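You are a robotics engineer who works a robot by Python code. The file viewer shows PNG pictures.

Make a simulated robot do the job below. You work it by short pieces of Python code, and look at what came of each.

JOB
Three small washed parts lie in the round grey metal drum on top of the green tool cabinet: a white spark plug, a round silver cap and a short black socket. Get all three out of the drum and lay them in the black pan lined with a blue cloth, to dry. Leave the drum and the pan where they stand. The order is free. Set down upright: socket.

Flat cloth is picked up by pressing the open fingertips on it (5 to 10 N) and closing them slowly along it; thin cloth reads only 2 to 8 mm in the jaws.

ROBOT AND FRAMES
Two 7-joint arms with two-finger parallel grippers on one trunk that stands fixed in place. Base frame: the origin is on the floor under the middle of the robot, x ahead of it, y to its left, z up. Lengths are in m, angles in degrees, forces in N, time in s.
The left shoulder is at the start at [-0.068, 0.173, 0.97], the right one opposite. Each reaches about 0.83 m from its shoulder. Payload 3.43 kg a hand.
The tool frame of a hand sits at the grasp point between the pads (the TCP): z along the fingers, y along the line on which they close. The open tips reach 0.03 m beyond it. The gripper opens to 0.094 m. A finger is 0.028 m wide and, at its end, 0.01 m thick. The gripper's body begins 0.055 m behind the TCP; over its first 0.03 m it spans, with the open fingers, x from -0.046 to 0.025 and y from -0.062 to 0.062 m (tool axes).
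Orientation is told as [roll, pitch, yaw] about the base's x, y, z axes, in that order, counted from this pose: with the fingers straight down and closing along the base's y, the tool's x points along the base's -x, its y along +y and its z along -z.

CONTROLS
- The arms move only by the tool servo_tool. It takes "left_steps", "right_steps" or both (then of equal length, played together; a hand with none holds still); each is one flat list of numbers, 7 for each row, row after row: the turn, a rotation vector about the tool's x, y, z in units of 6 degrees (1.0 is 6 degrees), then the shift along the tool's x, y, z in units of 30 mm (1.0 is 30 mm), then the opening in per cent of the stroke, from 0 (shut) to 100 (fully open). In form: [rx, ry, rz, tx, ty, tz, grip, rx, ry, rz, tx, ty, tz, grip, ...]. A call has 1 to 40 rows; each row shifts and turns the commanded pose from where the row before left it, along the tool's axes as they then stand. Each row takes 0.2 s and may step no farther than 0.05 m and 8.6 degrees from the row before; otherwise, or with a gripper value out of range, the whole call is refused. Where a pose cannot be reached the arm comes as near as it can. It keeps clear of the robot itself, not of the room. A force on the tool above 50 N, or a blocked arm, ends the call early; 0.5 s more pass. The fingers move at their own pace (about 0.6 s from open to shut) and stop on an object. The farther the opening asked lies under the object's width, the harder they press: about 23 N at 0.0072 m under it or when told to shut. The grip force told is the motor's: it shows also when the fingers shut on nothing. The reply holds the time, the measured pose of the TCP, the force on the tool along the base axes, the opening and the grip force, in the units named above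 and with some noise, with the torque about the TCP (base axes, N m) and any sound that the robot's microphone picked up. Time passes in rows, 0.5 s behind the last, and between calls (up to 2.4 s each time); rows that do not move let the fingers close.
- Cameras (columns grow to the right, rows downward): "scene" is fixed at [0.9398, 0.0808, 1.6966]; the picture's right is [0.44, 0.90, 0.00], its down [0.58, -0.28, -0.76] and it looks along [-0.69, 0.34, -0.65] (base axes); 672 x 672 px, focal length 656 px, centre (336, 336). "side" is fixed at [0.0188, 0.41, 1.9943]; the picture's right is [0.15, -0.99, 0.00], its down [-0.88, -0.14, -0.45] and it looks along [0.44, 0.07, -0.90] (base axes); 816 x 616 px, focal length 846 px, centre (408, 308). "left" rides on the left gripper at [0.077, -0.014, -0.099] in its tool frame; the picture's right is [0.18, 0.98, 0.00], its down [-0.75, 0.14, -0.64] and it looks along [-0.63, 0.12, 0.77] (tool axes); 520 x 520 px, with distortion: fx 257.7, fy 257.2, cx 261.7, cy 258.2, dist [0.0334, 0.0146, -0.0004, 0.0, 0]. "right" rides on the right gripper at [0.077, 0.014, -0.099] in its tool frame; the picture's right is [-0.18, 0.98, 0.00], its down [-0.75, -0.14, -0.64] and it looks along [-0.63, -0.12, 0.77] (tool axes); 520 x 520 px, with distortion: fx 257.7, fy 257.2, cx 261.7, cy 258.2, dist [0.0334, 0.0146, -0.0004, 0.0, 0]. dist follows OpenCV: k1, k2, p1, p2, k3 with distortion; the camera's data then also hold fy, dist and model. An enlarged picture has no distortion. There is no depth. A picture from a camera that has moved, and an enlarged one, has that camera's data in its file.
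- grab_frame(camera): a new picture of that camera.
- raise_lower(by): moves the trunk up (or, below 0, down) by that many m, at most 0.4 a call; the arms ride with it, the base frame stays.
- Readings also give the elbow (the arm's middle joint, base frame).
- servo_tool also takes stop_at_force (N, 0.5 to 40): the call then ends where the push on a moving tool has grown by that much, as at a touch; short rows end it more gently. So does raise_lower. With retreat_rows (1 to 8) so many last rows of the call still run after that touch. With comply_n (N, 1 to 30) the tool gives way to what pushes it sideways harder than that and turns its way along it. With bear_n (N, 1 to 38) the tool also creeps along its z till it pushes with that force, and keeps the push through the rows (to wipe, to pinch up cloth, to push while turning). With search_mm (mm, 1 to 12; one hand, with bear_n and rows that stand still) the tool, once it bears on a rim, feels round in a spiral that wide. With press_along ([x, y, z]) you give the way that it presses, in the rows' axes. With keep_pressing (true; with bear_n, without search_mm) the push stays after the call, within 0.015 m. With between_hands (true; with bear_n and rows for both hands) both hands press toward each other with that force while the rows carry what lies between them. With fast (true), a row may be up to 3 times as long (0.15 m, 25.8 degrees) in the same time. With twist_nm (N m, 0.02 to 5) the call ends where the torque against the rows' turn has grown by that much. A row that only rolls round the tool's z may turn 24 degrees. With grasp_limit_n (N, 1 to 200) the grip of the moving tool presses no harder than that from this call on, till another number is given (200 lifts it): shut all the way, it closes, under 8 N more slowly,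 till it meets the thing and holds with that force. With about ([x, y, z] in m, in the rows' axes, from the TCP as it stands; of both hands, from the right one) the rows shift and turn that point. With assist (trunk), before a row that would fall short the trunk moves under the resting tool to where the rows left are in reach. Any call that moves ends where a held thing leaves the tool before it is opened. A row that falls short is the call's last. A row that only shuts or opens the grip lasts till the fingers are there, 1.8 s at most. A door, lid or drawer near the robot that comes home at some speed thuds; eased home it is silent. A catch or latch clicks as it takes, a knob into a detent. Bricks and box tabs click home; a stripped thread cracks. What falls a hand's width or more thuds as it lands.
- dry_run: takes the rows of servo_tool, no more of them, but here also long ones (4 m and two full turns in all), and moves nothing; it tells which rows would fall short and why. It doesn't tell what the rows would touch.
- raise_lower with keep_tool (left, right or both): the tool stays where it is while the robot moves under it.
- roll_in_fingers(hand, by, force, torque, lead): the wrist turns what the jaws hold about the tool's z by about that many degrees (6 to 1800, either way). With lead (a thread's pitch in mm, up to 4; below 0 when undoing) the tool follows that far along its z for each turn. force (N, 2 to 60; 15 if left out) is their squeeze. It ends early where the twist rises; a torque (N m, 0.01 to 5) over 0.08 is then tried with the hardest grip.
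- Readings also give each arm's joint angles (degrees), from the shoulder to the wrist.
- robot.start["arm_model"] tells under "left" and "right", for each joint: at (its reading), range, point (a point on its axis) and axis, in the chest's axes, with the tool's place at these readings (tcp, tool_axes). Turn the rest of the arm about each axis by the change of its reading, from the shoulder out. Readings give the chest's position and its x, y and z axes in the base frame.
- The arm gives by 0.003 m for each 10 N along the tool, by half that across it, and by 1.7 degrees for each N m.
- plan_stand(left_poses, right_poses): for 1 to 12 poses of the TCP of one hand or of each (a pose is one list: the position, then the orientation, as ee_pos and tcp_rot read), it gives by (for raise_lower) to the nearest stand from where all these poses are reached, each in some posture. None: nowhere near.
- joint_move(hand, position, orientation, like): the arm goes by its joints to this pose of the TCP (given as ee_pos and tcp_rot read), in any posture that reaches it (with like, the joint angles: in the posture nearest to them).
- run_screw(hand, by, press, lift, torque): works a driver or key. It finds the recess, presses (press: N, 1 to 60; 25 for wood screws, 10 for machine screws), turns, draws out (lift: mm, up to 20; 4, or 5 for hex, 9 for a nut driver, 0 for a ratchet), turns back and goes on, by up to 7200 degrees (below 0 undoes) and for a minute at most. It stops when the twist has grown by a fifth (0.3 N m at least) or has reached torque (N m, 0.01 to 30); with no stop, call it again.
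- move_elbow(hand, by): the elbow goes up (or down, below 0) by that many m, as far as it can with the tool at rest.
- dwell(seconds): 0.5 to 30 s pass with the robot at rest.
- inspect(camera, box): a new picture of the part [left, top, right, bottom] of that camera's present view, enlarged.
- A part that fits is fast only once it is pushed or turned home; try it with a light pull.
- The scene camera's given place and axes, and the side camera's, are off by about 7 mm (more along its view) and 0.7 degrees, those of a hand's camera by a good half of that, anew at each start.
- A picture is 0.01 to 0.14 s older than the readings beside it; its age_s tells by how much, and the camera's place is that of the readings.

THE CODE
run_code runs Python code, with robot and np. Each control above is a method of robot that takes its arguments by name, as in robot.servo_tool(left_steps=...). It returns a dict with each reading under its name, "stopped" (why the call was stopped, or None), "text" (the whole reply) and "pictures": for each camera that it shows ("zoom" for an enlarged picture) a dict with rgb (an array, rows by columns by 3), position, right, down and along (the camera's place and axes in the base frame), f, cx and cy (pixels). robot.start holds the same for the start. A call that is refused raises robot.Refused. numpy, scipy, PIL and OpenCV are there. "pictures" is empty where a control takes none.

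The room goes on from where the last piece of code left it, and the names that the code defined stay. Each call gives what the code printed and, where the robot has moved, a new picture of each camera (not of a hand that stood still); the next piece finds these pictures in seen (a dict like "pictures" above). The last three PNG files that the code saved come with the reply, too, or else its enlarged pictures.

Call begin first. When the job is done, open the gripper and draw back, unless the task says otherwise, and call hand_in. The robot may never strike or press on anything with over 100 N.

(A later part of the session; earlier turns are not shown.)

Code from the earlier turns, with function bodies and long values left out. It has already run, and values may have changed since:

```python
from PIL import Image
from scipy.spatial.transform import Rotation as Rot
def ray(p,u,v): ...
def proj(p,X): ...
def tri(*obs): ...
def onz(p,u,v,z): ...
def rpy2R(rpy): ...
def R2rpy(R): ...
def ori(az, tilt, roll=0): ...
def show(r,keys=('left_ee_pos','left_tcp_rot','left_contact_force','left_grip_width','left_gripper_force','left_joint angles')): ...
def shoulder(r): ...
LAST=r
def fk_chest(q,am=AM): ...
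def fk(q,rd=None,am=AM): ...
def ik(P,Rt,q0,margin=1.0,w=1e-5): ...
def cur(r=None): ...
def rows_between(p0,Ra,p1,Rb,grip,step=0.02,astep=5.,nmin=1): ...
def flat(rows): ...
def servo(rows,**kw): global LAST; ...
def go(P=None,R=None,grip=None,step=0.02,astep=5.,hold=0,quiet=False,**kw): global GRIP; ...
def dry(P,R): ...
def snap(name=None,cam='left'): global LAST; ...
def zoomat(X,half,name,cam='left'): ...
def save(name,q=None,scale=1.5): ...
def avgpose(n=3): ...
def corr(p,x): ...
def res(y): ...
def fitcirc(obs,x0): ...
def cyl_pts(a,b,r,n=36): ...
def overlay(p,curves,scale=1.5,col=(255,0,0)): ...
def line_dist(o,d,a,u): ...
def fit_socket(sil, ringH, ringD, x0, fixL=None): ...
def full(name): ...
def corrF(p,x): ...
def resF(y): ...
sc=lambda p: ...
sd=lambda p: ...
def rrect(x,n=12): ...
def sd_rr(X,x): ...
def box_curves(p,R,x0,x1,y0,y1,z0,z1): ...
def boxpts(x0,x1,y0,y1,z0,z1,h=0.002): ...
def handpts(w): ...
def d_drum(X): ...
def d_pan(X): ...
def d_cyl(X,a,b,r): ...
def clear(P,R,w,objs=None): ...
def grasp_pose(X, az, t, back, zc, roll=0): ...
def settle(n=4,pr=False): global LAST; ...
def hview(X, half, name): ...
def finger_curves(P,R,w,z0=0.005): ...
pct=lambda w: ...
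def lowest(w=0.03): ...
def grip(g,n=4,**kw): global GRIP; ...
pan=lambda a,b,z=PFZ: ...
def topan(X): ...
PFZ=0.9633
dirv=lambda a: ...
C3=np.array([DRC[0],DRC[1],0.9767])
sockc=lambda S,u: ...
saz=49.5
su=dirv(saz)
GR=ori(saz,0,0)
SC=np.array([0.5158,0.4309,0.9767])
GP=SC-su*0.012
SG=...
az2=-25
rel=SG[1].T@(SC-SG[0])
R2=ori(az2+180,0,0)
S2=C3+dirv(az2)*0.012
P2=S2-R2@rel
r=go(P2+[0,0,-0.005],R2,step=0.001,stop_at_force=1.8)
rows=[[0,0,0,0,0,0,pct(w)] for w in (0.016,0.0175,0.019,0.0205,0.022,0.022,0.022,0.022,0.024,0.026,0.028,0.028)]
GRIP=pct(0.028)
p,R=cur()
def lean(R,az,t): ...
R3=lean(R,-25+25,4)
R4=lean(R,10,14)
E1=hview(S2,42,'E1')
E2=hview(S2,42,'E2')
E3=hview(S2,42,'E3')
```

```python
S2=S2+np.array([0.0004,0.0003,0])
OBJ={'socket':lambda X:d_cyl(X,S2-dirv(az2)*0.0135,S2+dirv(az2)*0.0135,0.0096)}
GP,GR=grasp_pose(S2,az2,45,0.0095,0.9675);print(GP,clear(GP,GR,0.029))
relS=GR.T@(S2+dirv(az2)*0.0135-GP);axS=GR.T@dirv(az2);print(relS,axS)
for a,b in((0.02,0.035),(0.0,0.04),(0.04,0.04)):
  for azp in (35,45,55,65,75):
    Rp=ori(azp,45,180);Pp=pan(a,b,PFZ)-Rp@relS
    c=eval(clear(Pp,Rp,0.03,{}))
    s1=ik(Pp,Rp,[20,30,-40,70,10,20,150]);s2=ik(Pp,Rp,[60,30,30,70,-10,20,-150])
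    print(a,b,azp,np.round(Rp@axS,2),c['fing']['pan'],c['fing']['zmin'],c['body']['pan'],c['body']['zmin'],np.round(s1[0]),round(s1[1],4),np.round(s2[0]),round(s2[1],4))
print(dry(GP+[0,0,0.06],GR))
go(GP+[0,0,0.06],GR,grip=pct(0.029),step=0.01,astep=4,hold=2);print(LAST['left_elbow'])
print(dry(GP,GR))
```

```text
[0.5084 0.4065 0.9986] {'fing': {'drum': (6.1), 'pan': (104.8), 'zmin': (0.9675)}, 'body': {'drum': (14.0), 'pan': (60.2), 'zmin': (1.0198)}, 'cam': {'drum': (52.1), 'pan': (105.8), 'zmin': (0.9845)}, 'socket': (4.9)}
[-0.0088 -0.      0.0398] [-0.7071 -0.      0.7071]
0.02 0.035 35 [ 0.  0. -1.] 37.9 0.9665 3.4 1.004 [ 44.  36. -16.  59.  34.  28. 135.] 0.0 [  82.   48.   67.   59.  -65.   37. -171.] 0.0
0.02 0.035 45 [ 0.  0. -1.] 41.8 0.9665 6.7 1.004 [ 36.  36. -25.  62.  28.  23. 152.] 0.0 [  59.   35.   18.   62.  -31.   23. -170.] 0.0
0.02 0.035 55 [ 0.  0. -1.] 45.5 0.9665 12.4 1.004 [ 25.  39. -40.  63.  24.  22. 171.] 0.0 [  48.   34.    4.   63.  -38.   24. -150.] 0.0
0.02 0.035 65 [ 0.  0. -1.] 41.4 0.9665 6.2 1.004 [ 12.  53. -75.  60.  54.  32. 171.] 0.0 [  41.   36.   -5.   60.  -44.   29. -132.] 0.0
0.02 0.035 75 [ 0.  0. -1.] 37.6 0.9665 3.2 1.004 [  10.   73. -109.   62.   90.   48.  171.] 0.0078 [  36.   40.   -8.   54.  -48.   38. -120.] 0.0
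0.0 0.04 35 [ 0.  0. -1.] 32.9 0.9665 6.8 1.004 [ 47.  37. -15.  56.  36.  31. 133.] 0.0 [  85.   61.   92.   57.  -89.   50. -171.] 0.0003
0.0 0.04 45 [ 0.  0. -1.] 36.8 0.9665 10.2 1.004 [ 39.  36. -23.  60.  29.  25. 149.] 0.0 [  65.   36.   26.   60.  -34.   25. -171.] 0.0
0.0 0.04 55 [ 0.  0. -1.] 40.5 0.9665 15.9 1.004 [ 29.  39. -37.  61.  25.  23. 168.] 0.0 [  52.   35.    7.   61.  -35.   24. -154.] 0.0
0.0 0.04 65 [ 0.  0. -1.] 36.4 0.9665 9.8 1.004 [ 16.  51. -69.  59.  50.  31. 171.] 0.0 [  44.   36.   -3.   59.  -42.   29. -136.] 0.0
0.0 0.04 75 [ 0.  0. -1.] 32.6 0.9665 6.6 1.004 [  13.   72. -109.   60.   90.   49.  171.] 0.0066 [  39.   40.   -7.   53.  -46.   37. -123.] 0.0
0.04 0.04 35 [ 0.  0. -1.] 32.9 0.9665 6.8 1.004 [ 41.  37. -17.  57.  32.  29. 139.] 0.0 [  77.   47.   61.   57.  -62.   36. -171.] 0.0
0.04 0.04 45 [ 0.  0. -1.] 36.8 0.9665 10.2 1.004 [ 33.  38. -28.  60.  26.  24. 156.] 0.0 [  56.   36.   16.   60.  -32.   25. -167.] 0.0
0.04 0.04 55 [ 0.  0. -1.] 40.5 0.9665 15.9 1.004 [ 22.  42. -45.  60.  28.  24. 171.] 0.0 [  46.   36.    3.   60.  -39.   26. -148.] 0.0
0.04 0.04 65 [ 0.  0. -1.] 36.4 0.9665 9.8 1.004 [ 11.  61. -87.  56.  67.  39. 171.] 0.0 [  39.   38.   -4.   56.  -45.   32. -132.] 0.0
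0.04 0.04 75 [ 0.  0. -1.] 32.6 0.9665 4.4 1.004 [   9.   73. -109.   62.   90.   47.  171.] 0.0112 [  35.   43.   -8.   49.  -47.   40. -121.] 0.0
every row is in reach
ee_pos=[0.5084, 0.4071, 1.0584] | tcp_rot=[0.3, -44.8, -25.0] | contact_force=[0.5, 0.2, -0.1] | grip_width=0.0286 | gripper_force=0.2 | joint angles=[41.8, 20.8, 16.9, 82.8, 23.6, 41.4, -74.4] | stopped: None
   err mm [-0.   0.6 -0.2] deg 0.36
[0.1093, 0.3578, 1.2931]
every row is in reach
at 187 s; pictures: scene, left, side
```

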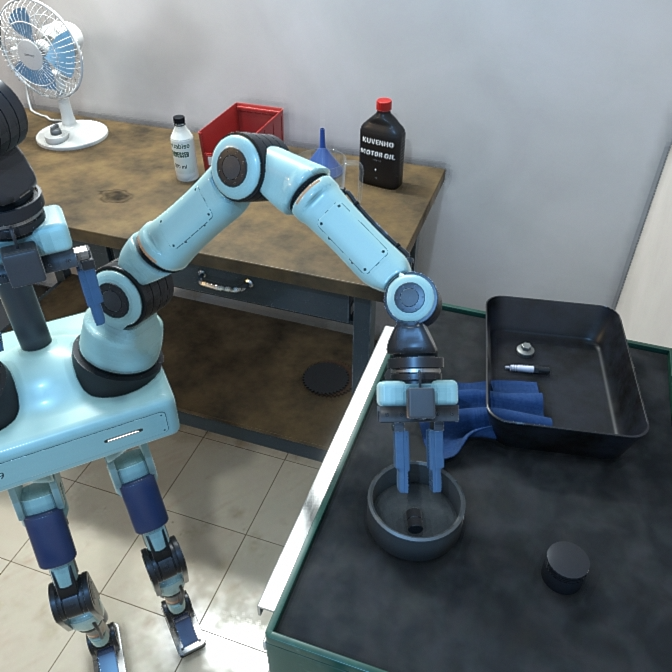

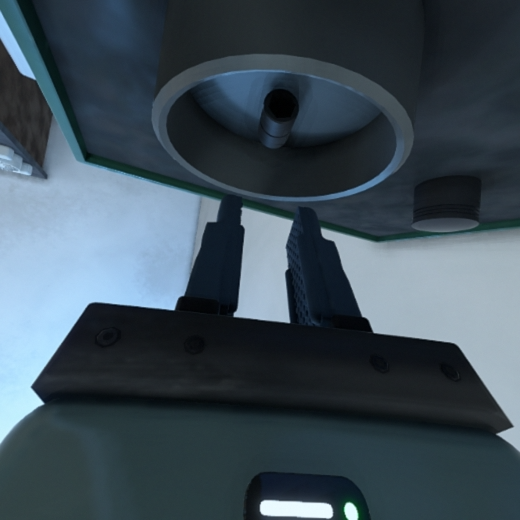

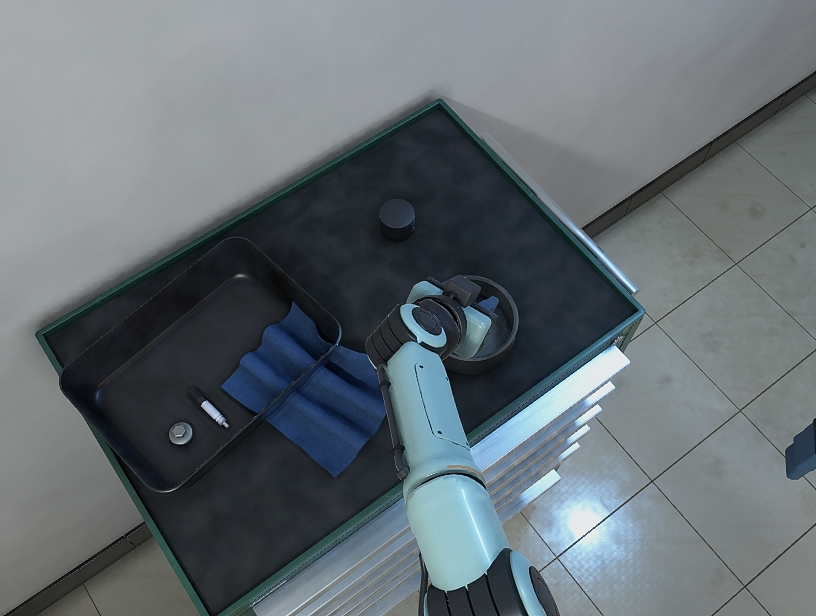

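```python
r=go(GP+[0,0,0.02],GR,step=0.004,stop_at_force=2.5);settle(1,True)
z=robot.inspect(camera='scene',box=[350,420,490,560])
if not r['stopped']:
    r=go(GP+[0,0,0.005],GR,step=0.003,stop_at_force=2.5)
if not r['stopped']:
    r=go(GP+[0,0,-0.004],GR,step=0.0012,stop_at_force=2)
settle(1,True);print(lowest(0.029),cur()[0]-GP)
z=robot.inspect(camera='scene',box=[365,460,465,560])
z=robot.inspect(camera='side',box=[405,260,535,390])
```

```text
ee_pos=[0.5082, 0.405, 1.0176] | tcp_rot=[0.1, -45.4, -25.3] | contact_force=[0.4, 0.1, -0.3] | grip_width=0.0286 | gripper_force=0.0 | joint angles=[44.6, 23.8, 18.8, 86.2, 26.7, 36.7, -80.5] | stopped: None
   err mm [-0.2 -1.5 -1. ] deg 0.47
settled [0.5082 0.405  1.0174] [  0.1 -45.4 -25.3] sd [0. 0. 0.] w 0.0286 F [-0.04 -0.28  0.28]
ee_pos=[0.5082, 0.4056, 1.0047] | tcp_rot=[-0.5, -44.7, -24.5] | contact_force=[-0.5, -1.1, 1.0] | grip_width=0.0286 | gripper_force=0.0 | joint angles=[44.5, 25.1, 18.5, 86.2, 26.6, 35.8, -80.5] | stopped: None
   err mm [-0.2 -0.9  1.1] deg 0.49
ee_pos=[0.5083, 0.4063, 0.9972] | tcp_rot=[0.2, -44.9, -24.9] | contact_force=[0.4, -0.3, 2.0] | grip_width=0.0286 | gripper_force=0.0 | joint angles=[45.3, 25.8, 19.1, 86.8, 27.2, 34.5, -82.1] | stopped: stopped in row 9 (left hand): the force on the tool changed by as much as was asked; the commanded pose now lies on the row's line, as far along as the tool got
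   err mm [-0.1 -0.2  2.6] deg 0.3
settled [0.5082 0.4063 0.9973] [  0.3 -44.9 -24.9] sd [0. 0. 0.] w 0.0286 F [ 0.55 -0.38  0.64]
0.9660770275477979 [-0.0002 -0.0002 -0.0013]
at 195 s; pictures: scene, left, side, 291_zoom.png, 295_zoom.png, 296_zoom.png
```

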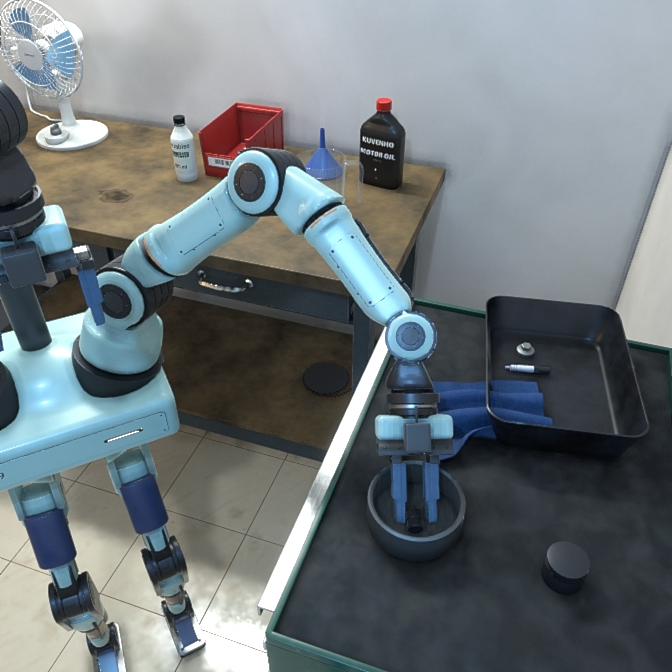

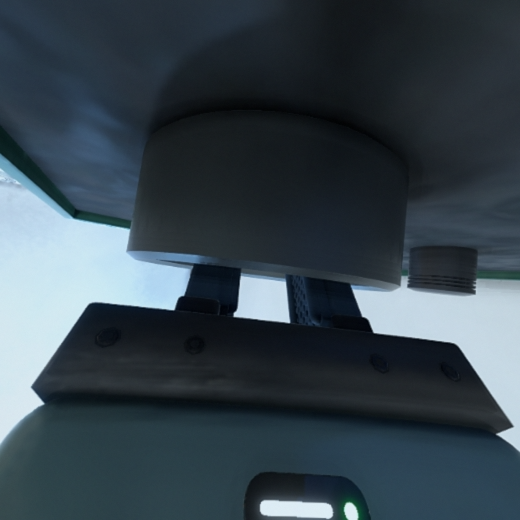

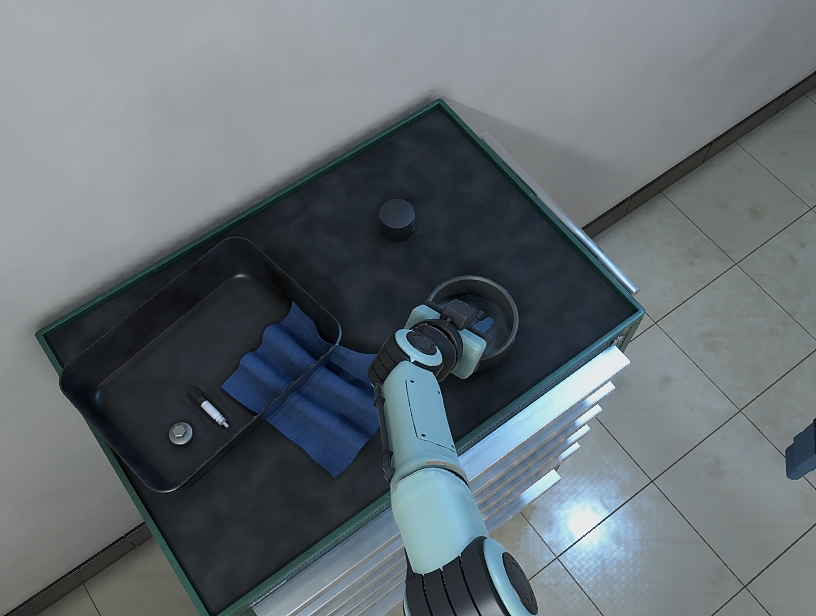

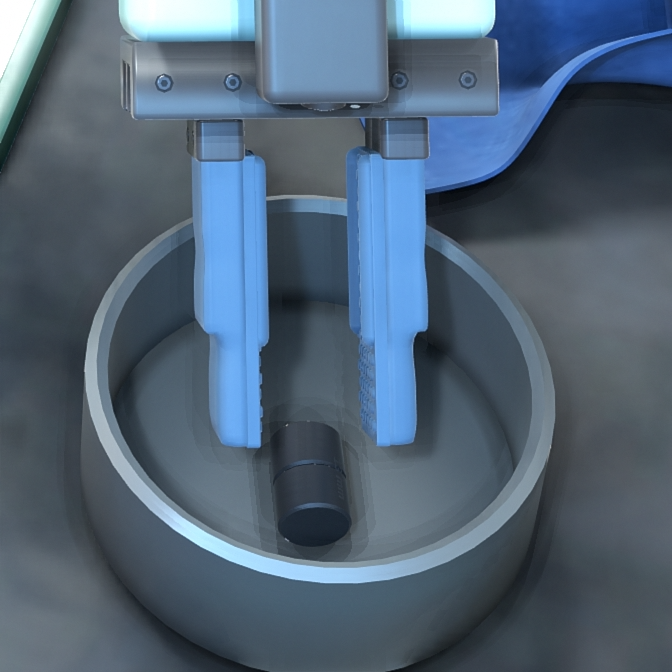

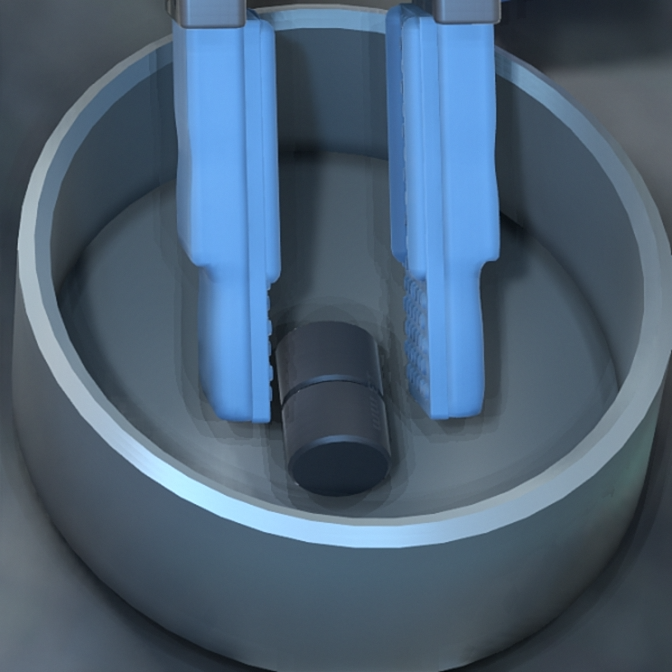

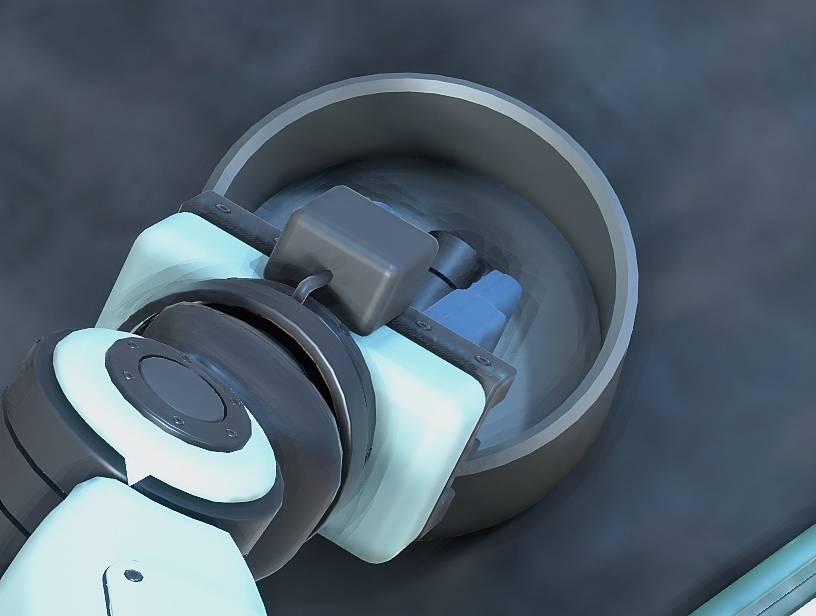

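```python
p,R=cur();go(p+[0,0,0.0006],R,quiet=True)
grip(0,7,grasp_limit_n=20)
settle(1,True);p,R=cur();SG=(p.copy(),R.copy())
r=go(p+[0,0,0.015],R,step=0.003,quiet=True)
r=go(p+[0,0,0.075],R,step=0.008,hold=2);settle(1,True)
p,R=cur()
relS=SG[1].T@(np.array([S2[0],S2[1],0.9760])+dirv(az2)*0.0135-SG[0]);axS=SG[1].T@dirv(az2);print(relS,axS)
q=hview(p+R@relS-R@axS*0.013,50,'g')
def held_curves():
    p,R=cur();return list(cyl_pts(p+R@relS,p+R@(relS-axS*0.027),0.0096))
Image.fromarray(np.hstack([overlay(q,[],1.3),overlay(q,held_curves()+finger_curves(p,R,0.0187,0.0299),1.3)])).save('m.png')
```

```text
ee_pos=[0.5078, 0.4074, 0.9981] | tcp_rot=[0.1, -44.9, -24.9] | contact_force=[-0.9, -0.4, 0.6] | grip_width=0.0183 | gripper_force=18.0 | joint angles=[45.2, 25.7, 19.1, 86.8, 27.1, 34.6, -82.0] | stopped: None
settled [0.5078 0.4074 0.9981] [  0.1 -44.9 -24.9] sd [0. 0. 0.] w 0.0183 F [ 0.21  0.12 -0.28]
ee_pos=[0.5088, 0.4067, 1.0725] | tcp_rot=[0.1, -44.9, -24.9] | contact_force=[-0.2, 0.4, -1.1] | grip_width=0.0183 | gripper_force=17.9 | joint angles=[41.1, 20.0, 16.6, 81.1, 22.8, 43.6, -72.6] | stopped: None
   err mm [ 1.  -0.7 -0.6] deg 0.0
settled [0.5088 0.4069 1.0727] [  0.1 -44.9 -24.9] sd [0. 0. 0.] w 0.0183 F [-0.07  0.17 -0.2 ]
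[-0.0094 -0.0007  0.0405] [-0.7083 -0.003   0.7059]
at 202 s; pictures: scene, left, side, m.png
```

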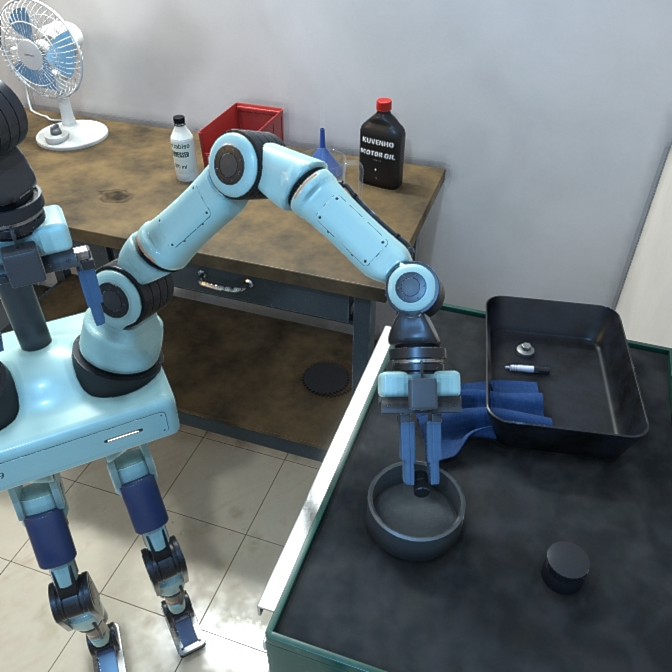

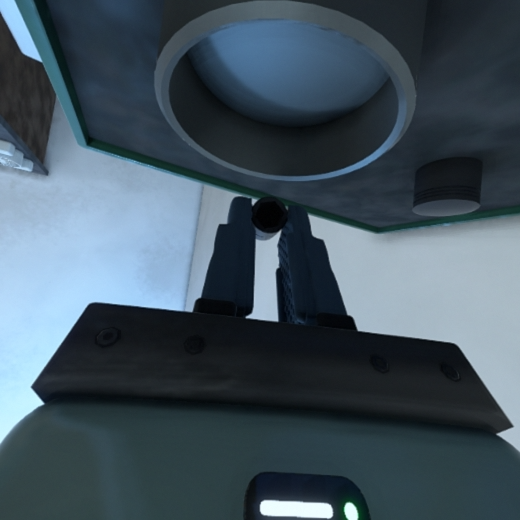

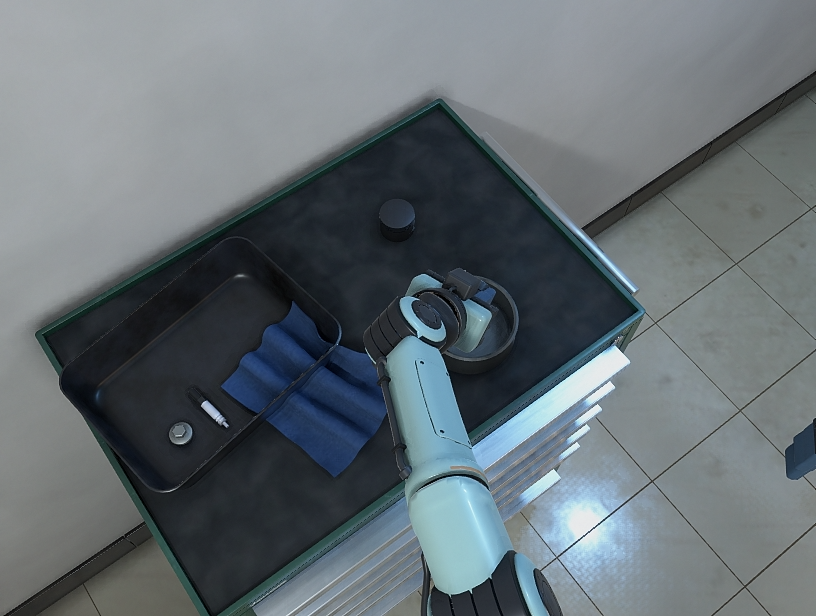

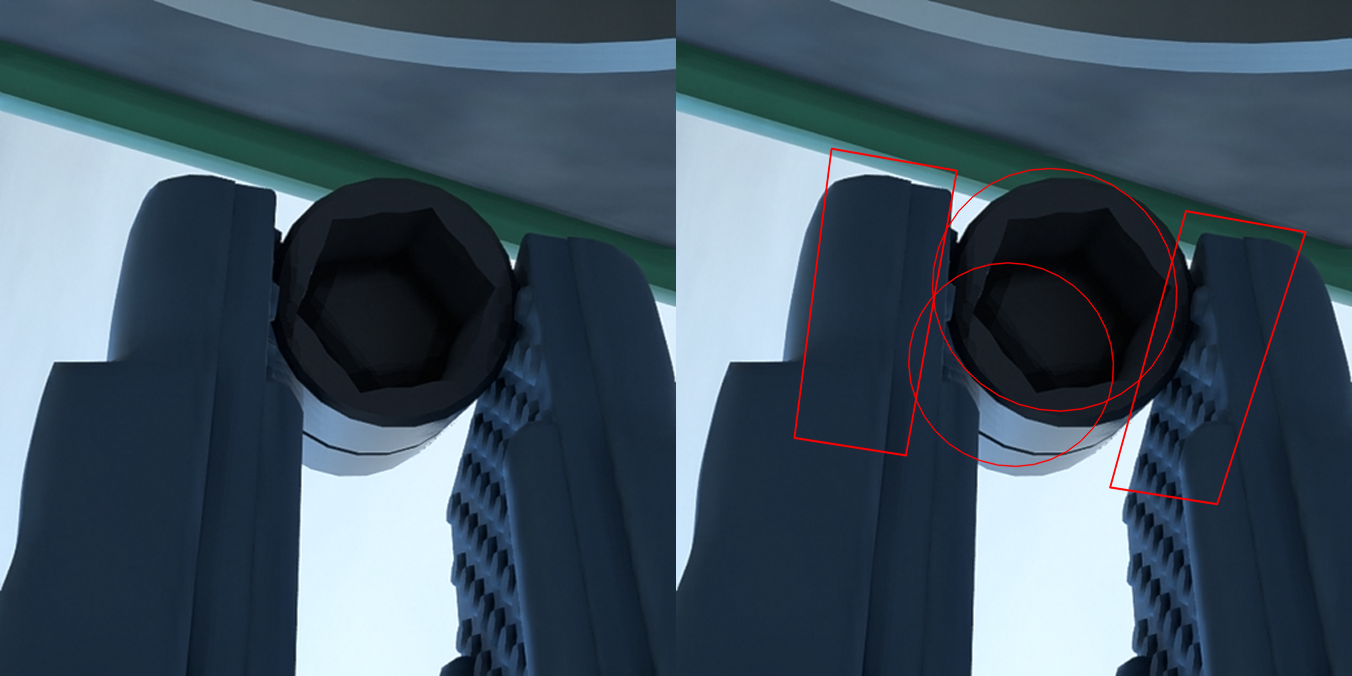

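```python
relS[1]=0.0;axS=np.array([axS[0],0,axS[2]]);axS/=np.linalg.norm(axS)
def path_rows(wps,step=0.015,astep=5):
    p,R=cur();rows=[]
    for P,Rn in wps:
        P=np.array(P,float);rows+=rows_between(p,R,P,Rn,GRIP,step,astep);p,R=P,Rn
    return rows
wps=[([0.51,0.42,1.10],ori(10,38,-20)),([0.51,0.44,1.10],ori(25,35,-70)),([0.50,0.47,1.10],ori(28,38,-125)),([0.49,0.50,1.10],ori(25,45,-180))]
print(robot.dry_run(left_steps=flat(path_rows(wps,0.03,8)))['text'])
for P,Rn in wps:
    t=dry(P,Rn)
    if 'every row' not in t: print(t);break
    r=go(P,Rn,step=0.01,astep=5)
    if r['stopped']:break
settle(1,True);print(LAST['left_elbow']);p,R=cur();print('axis',R@axS)
for cam,f in(('scene',sc),('side',sd)):
    pic=robot.grab_frame(camera=cam)['pictures'][cam];u,v=proj(f(pic),p+R@relS-R@axS*0.015)[0]
    zz=robot.inspect(camera=cam,box=[int(u-40),int(v-40),int(u+40),int(v+40)])
```

```text
every row is in reach
ee_pos=[0.5079, 0.4213, 1.1009] | tcp_rot=[-15.0, -35.6, 34.7] | contact_force=[-0.8, 0.3, -0.8] | grip_width=0.0183 | gripper_force=17.9 | joint angles=[11.6, 14.1, -9.4, 85.6, -7.9, 32.5, 7.5] | stopped: None
   err mm [-2.1  1.3  0.9] deg 0.28
ee_pos=[0.5117, 0.4388, 1.0987] | tcp_rot=[-33.2, -11.4, 98.3] | contact_force=[0.1, -0.3, 0.0] | grip_width=0.0183 | gripper_force=17.9 | joint angles=[-4.7, 18.7, -28.8, 80.5, -12.5, 37.1, 76.5] | stopped: None
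   err mm [ 1.7 -1.2 -1.3] deg 0.18
ee_pos=[0.5021, 0.4702, 1.101] | tcp_rot=[-32.7, 20.6, 146.8] | contact_force=[-0.2, 0.4, -0.1] | grip_width=0.0183 | gripper_force=18.2 | joint angles=[-11.6, 19.1, -42.6, 82.7, -3.1, 31.9, 125.0] | stopped: None
   err mm [2.1 0.2 1. ] deg 0.12
ee_pos=[0.4875, 0.5011, 1.1001] | tcp_rot=[0.0, 44.9, -155.0] | contact_force=[0.3, -0.4, -0.2] | grip_width=0.0183 | gripper_force=18.1 | joint angles=[-12.1, 17.1, -48.9, 88.1, 15.9, 22.1, 157.3] | stopped: None
   err mm [-2.5  1.1  0.1] deg 0.1
settled [0.4877 0.5009 1.1002] [  -0.    44.9 -155. ] sd [0. 0. 0.] w 0.0183 F [-0.36  0.12  0.02]
[0.1238, 0.2765, 1.3332]
axis [-0.0032 -0.0015 -1.    ]
at 214 s; pictures: scene, left, side, 318_zoom.png, 320_zoom.png
```

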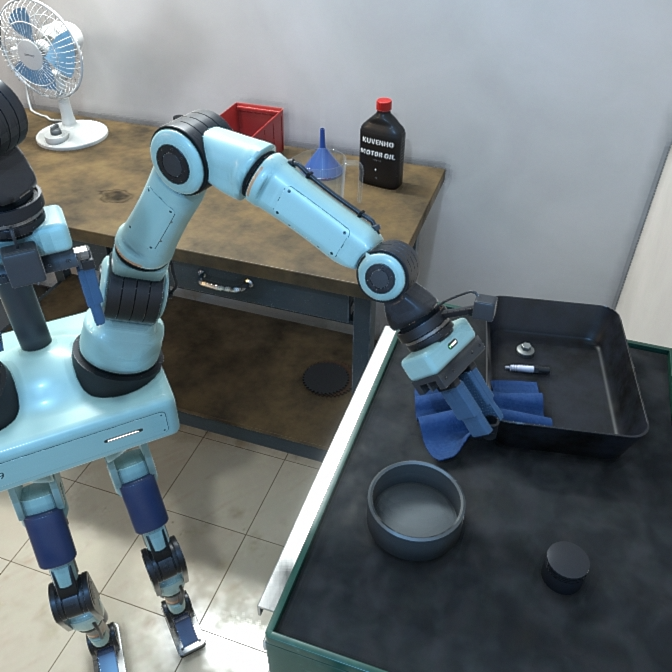

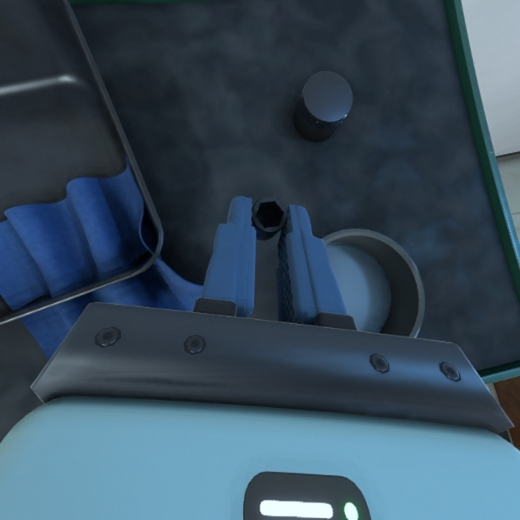

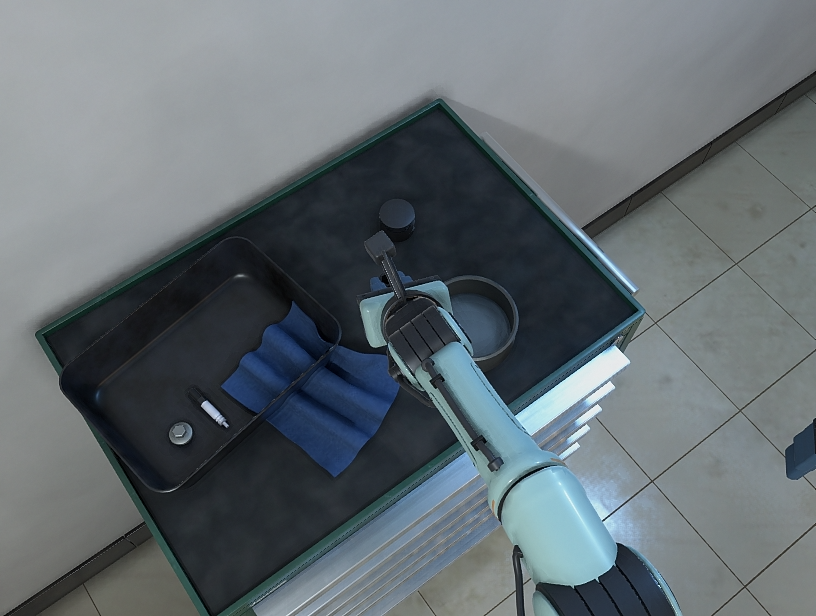

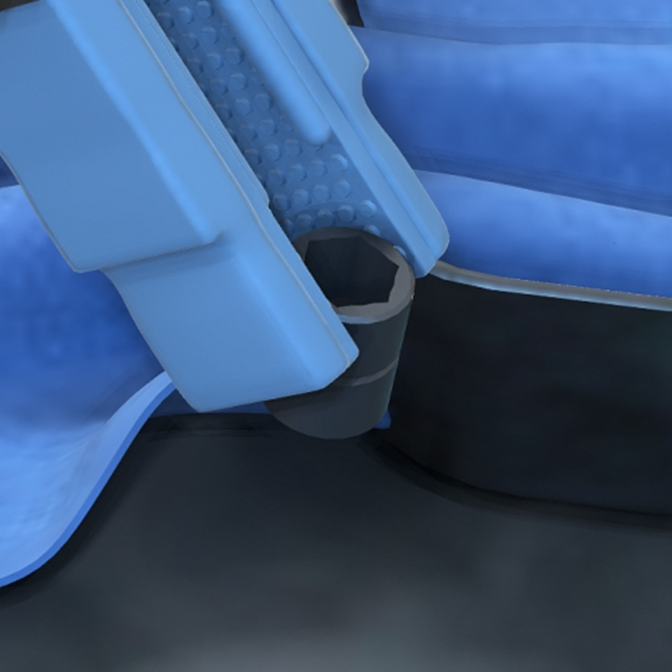

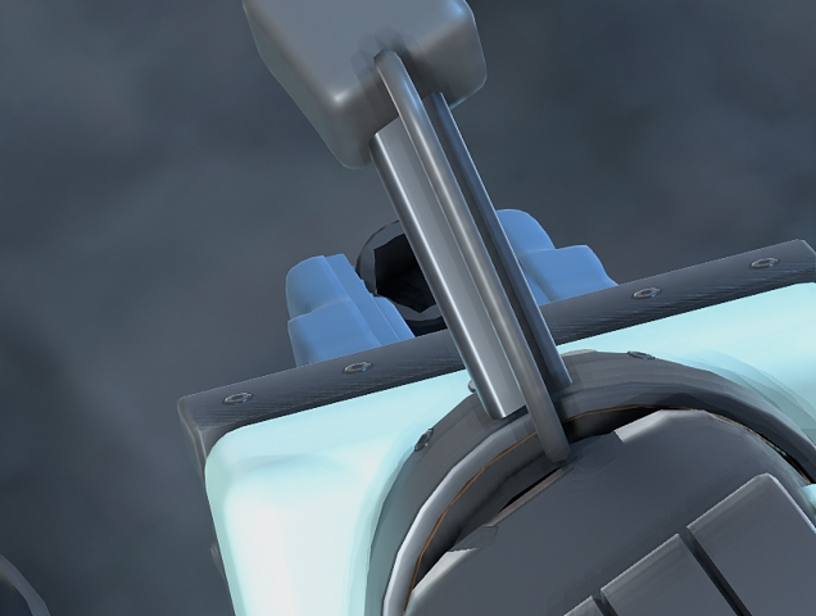

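```python
PFZ=0.9635
Rp=ori(47,45,-180);Pp=pan(0.012,0.040,PFZ)-Rp@relS
OBJ={'plug':lambda X:d_cyl(X,pan(-0.034,-0.067,0.970),pan(-0.034,0.004,0.970),0.008),'cap':lambda X:d_cyl(X,pan(-0.08,-0.034,0.963),pan(-0.08,-0.034,0.983),0.015)}
print(Pp,clear(Pp,Rp,0.034))
wps=[(Pp*[1,1,0]+[0,0,1.10],Rp),(Pp,Rp)]
t=robot.dry_run(left_steps=flat(path_rows(wps,0.03,8)))['text'];print(t)
if 'every row' in t:
    r=go(*wps[0],step=0.012,hold=1)
    r=go(Pp+[0,0,0.015],Rp,step=0.005,stop_at_force=2.5);settle(1,True)
    p,R=cur();print('axis',R@axS,'base',topan(p+R@relS))
    pic=robot.grab_frame(camera='scene')['pictures']['scene'];u,v=proj(sc(pic),p)[0]
    zz=robot.inspect(camera='scene',box=[int(u-75),int(v-75),int(u+75),int(v+75)])
```

```text
[0.4185 0.7326 0.9988] {'fing': {'drum': (228.1), 'pan': (37.8), 'zmin': (0.9677)}, 'body': {'drum': (184.1), 'pan': (12.0), 'zmin': (1.0051)}, 'cam': {'drum': (287.3), 'pan': (119.1), 'zmin': (1.1048)}, 'plug': (15.3), 'cap': (23.0)}
every row is in reach
ee_pos=[0.4187, 0.7322, 1.0986] | tcp_rot=[0.2, 44.8, -132.8] | contact_force=[0.3, -0.1, -0.6] | grip_width=0.0183 | gripper_force=18.3 | joint angles=[27.1, 35.6, -45.4, 48.7, 34.7, 41.2, 157.6] | stopped: None
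   err mm [ 0.2 -0.4 -1.4] deg 0.25
ee_pos=[0.4195, 0.7325, 1.015] | tcp_rot=[0.0, 45.1, -133.1] | contact_force=[-0.3, -0.1, 0.5] | grip_width=0.0183 | gripper_force=18.0 | joint angles=[29.4, 37.9, -39.1, 59.2, 39.6, 27.8, 148.9] | stopped: None
   err mm [ 1.  -0.1  1.2] deg 0.14
settled [0.4195 0.7325 1.0147] [   0.    45.1 -133.1] sd [0. 0. 0.] w 0.0183 F [ 0.15  0.14 -0.28]
axis [-0. -0. -1.] base [0.0129 0.0406 0.9795]
at 223 s; pictures: scene, left, side, 327_zoom.png
```

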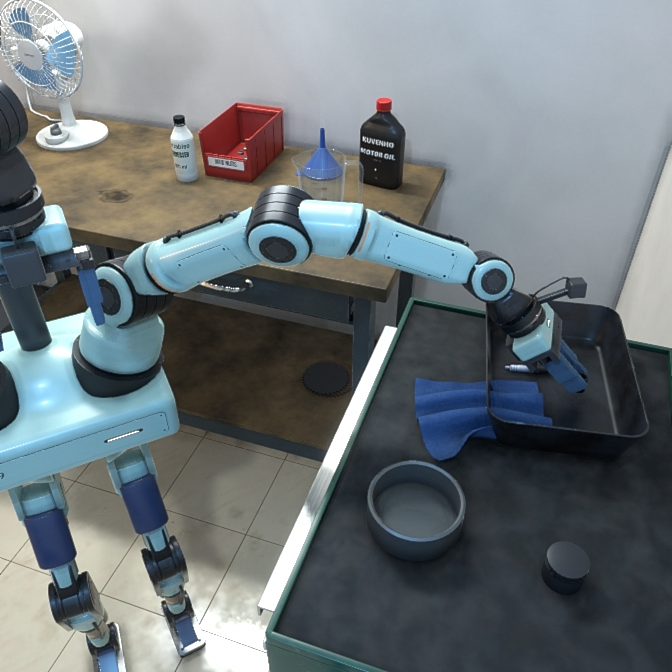

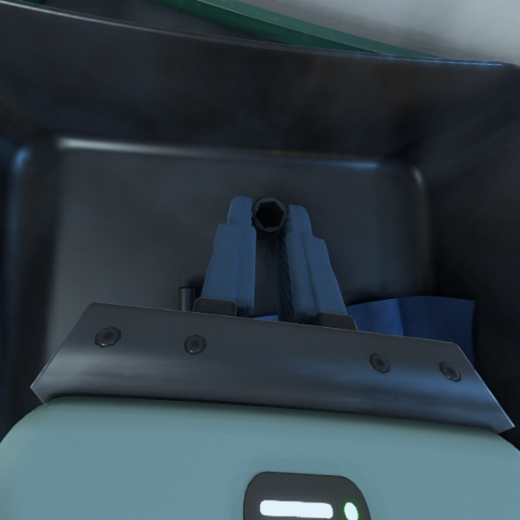

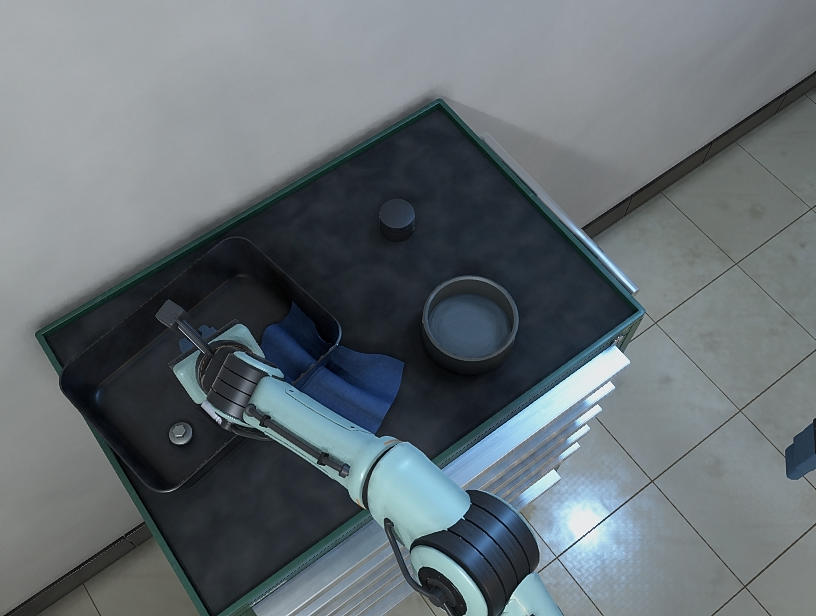

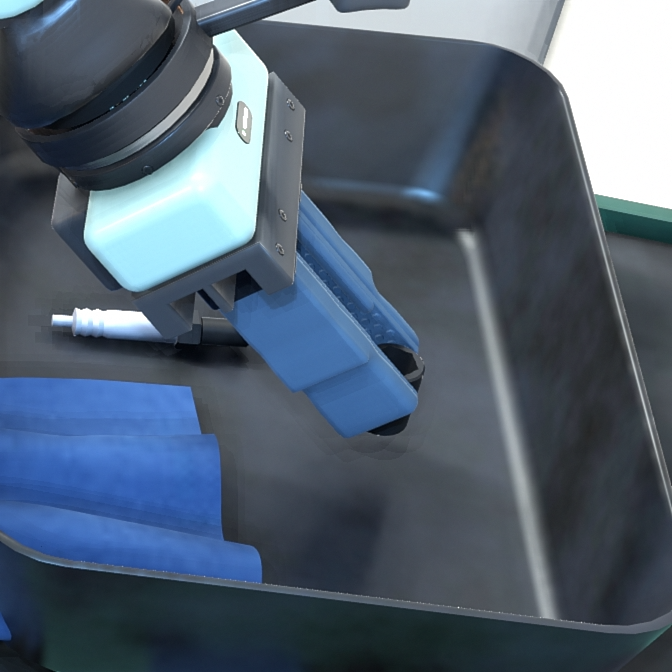

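```python
r=go(Pp+[0,0,0.005],Rp,step=0.003,stop_at_force=2.5)
if not r['stopped']: r=go(Pp+[0,0,-0.005],Rp,step=0.001,stop_at_force=2)
settle(1,True);p,R=cur();print('axis',R@axS,'base',topan(p+R@relS),'finger',lowest(0.019))
q=hview(p+R@relS-R@axS*0.013,50,'g')
pic=robot.grab_frame(camera='scene')['pictures']['scene'];u,v=proj(sc(pic),p+R@relS)[0]
zz=robot.inspect(camera='scene',box=[int(u-45),int(v-55),int(u+45),int(v+35)])
```

```text
ee_pos=[0.4175, 0.7304, 1.0052] | tcp_rot=[0.1, 45.1, -133.1] | contact_force=[-0.1, -0.6, 0.4] | grip_width=0.0183 | gripper_force=18.5 | joint angles=[29.9, 38.0, -37.9, 60.8, 40.3, 26.1, 147.5] | stopped: None
   err mm [-1.  -2.2  1.4] deg 0.21
ee_pos=[0.4194, 0.7325, 0.9982] | tcp_rot=[0.1, 45.1, -133.0] | contact_force=[-0.1, 0.4, 0.1] | grip_width=0.0183 | gripper_force=18.3 | joint angles=[30.5, 38.6, -37.2, 60.6, 40.8, 25.6, 146.9] | stopped: stopped in row 9 (left hand): the force on the tool changed by as much as was asked; the commanded pose now lies on the row's line, as far along as the tool got
   err mm [ 0.9 -0.1  4.4] deg 0.14
settled [0.4194 0.7324 0.9982] [   0.    45.1 -133.1] sd [0. 0. 0.] w 0.0183 F [0.01 0.28 0.36]
axis [-0. -0. -1.] base [0.0129 0.0404 0.963 ] finger 0.9671070951514962
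at 228 s; pictures: scene, left, side, 333_zoom.png, 335_zoom.png
```

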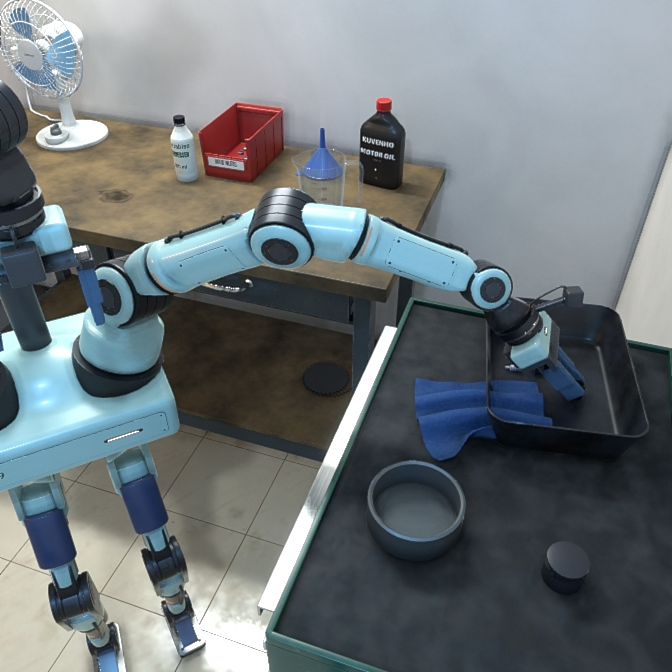

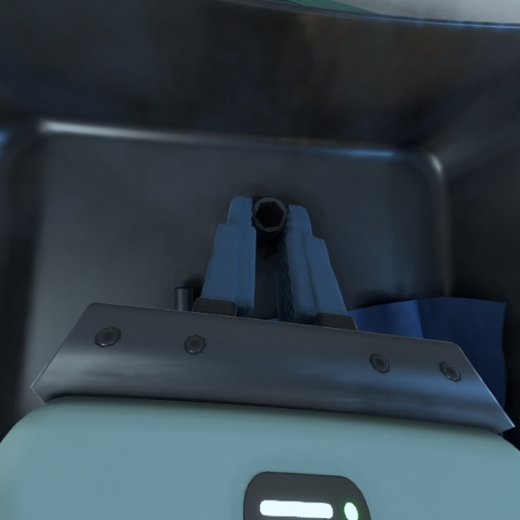

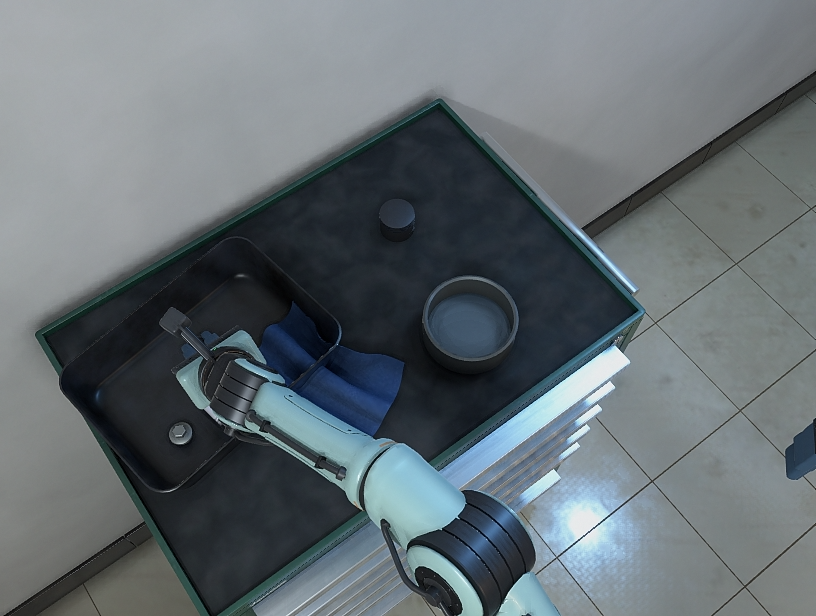

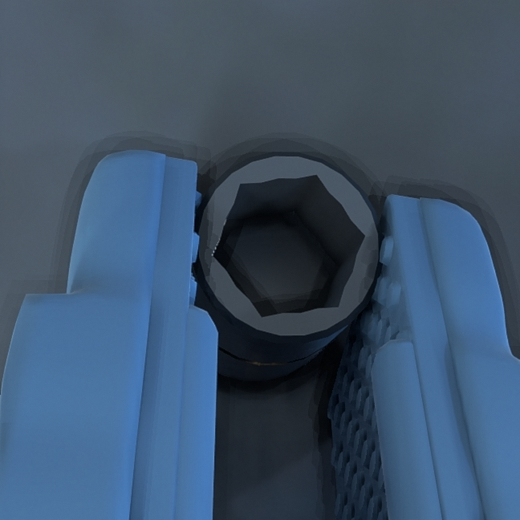

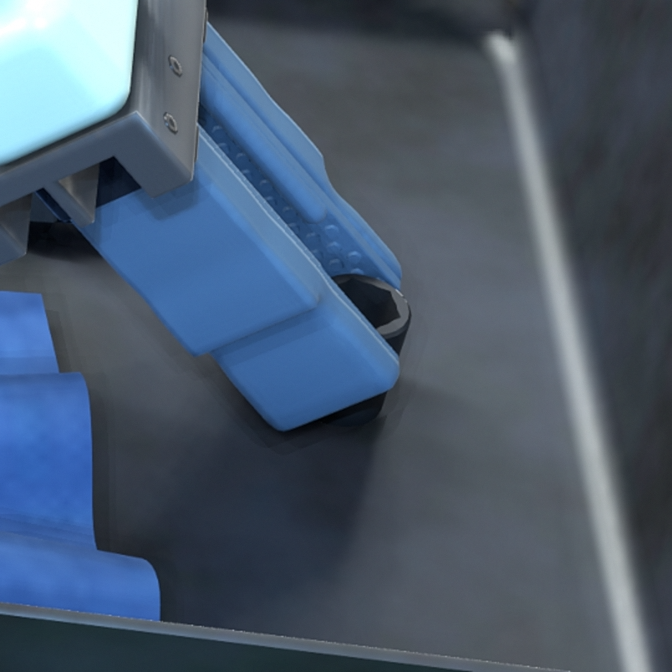

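```python
SB=p+R@relS
rows=[[0,0,0,0,0,0,pct(w)] for w in (0.015,0.0185,0.022,0.022,0.022,0.026,0.030,0.034,0.034,0.034)]
GRIP=pct(0.034);show(servo(rows))
p,R=cur()
r=go(p+[0,0,0.03],R,step=0.004,stop_at_force=3)
r=go(p+[0,0,0.095],R,step=0.012,hold=1);settle(1)
q=hview(SB+[0,0,0.014],40,'g')
Image.fromarray(overlay(q,list(cyl_pts(SB,SB+[0,0,0.027],0.0096)),1.3)).save('m.png')
```

```text
ee_pos=[0.4196, 0.7324, 0.998] | tcp_rot=[0.1, 44.9, -133.0] | contact_force=[0.0, 0.3, 0.2] | grip_width=0.034 | gripper_force=0.2 | joint angles=[30.5, 38.8, -37.5, 60.2, 40.7, 26.1, 147.2] | stopped: None
ee_pos=[0.4185, 0.733, 1.0276] | tcp_rot=[0.0, 44.9, -133.0] | contact_force=[0.1, 0.6, -0.1] | grip_width=0.034 | gripper_force=0.0 | joint angles=[28.8, 37.4, -40.4, 57.9, 38.8, 30.1, 150.3] | stopped: None
   err mm [-1.1  0.6 -0.4] deg 0.1
ee_pos=[0.4192, 0.7333, 1.0933] | tcp_rot=[0.2, 44.9, -133.0] | contact_force=[0.4, 0.6, 0.0] | grip_width=0.034 | gripper_force=0.0 | joint angles=[27.6, 36.1, -45.2, 48.7, 35.3, 40.6, 157.0] | stopped: None
   err mm [-0.4  0.9  0.3] deg 0.1
at 235 s; pictures: scene, left, side, m.png
```

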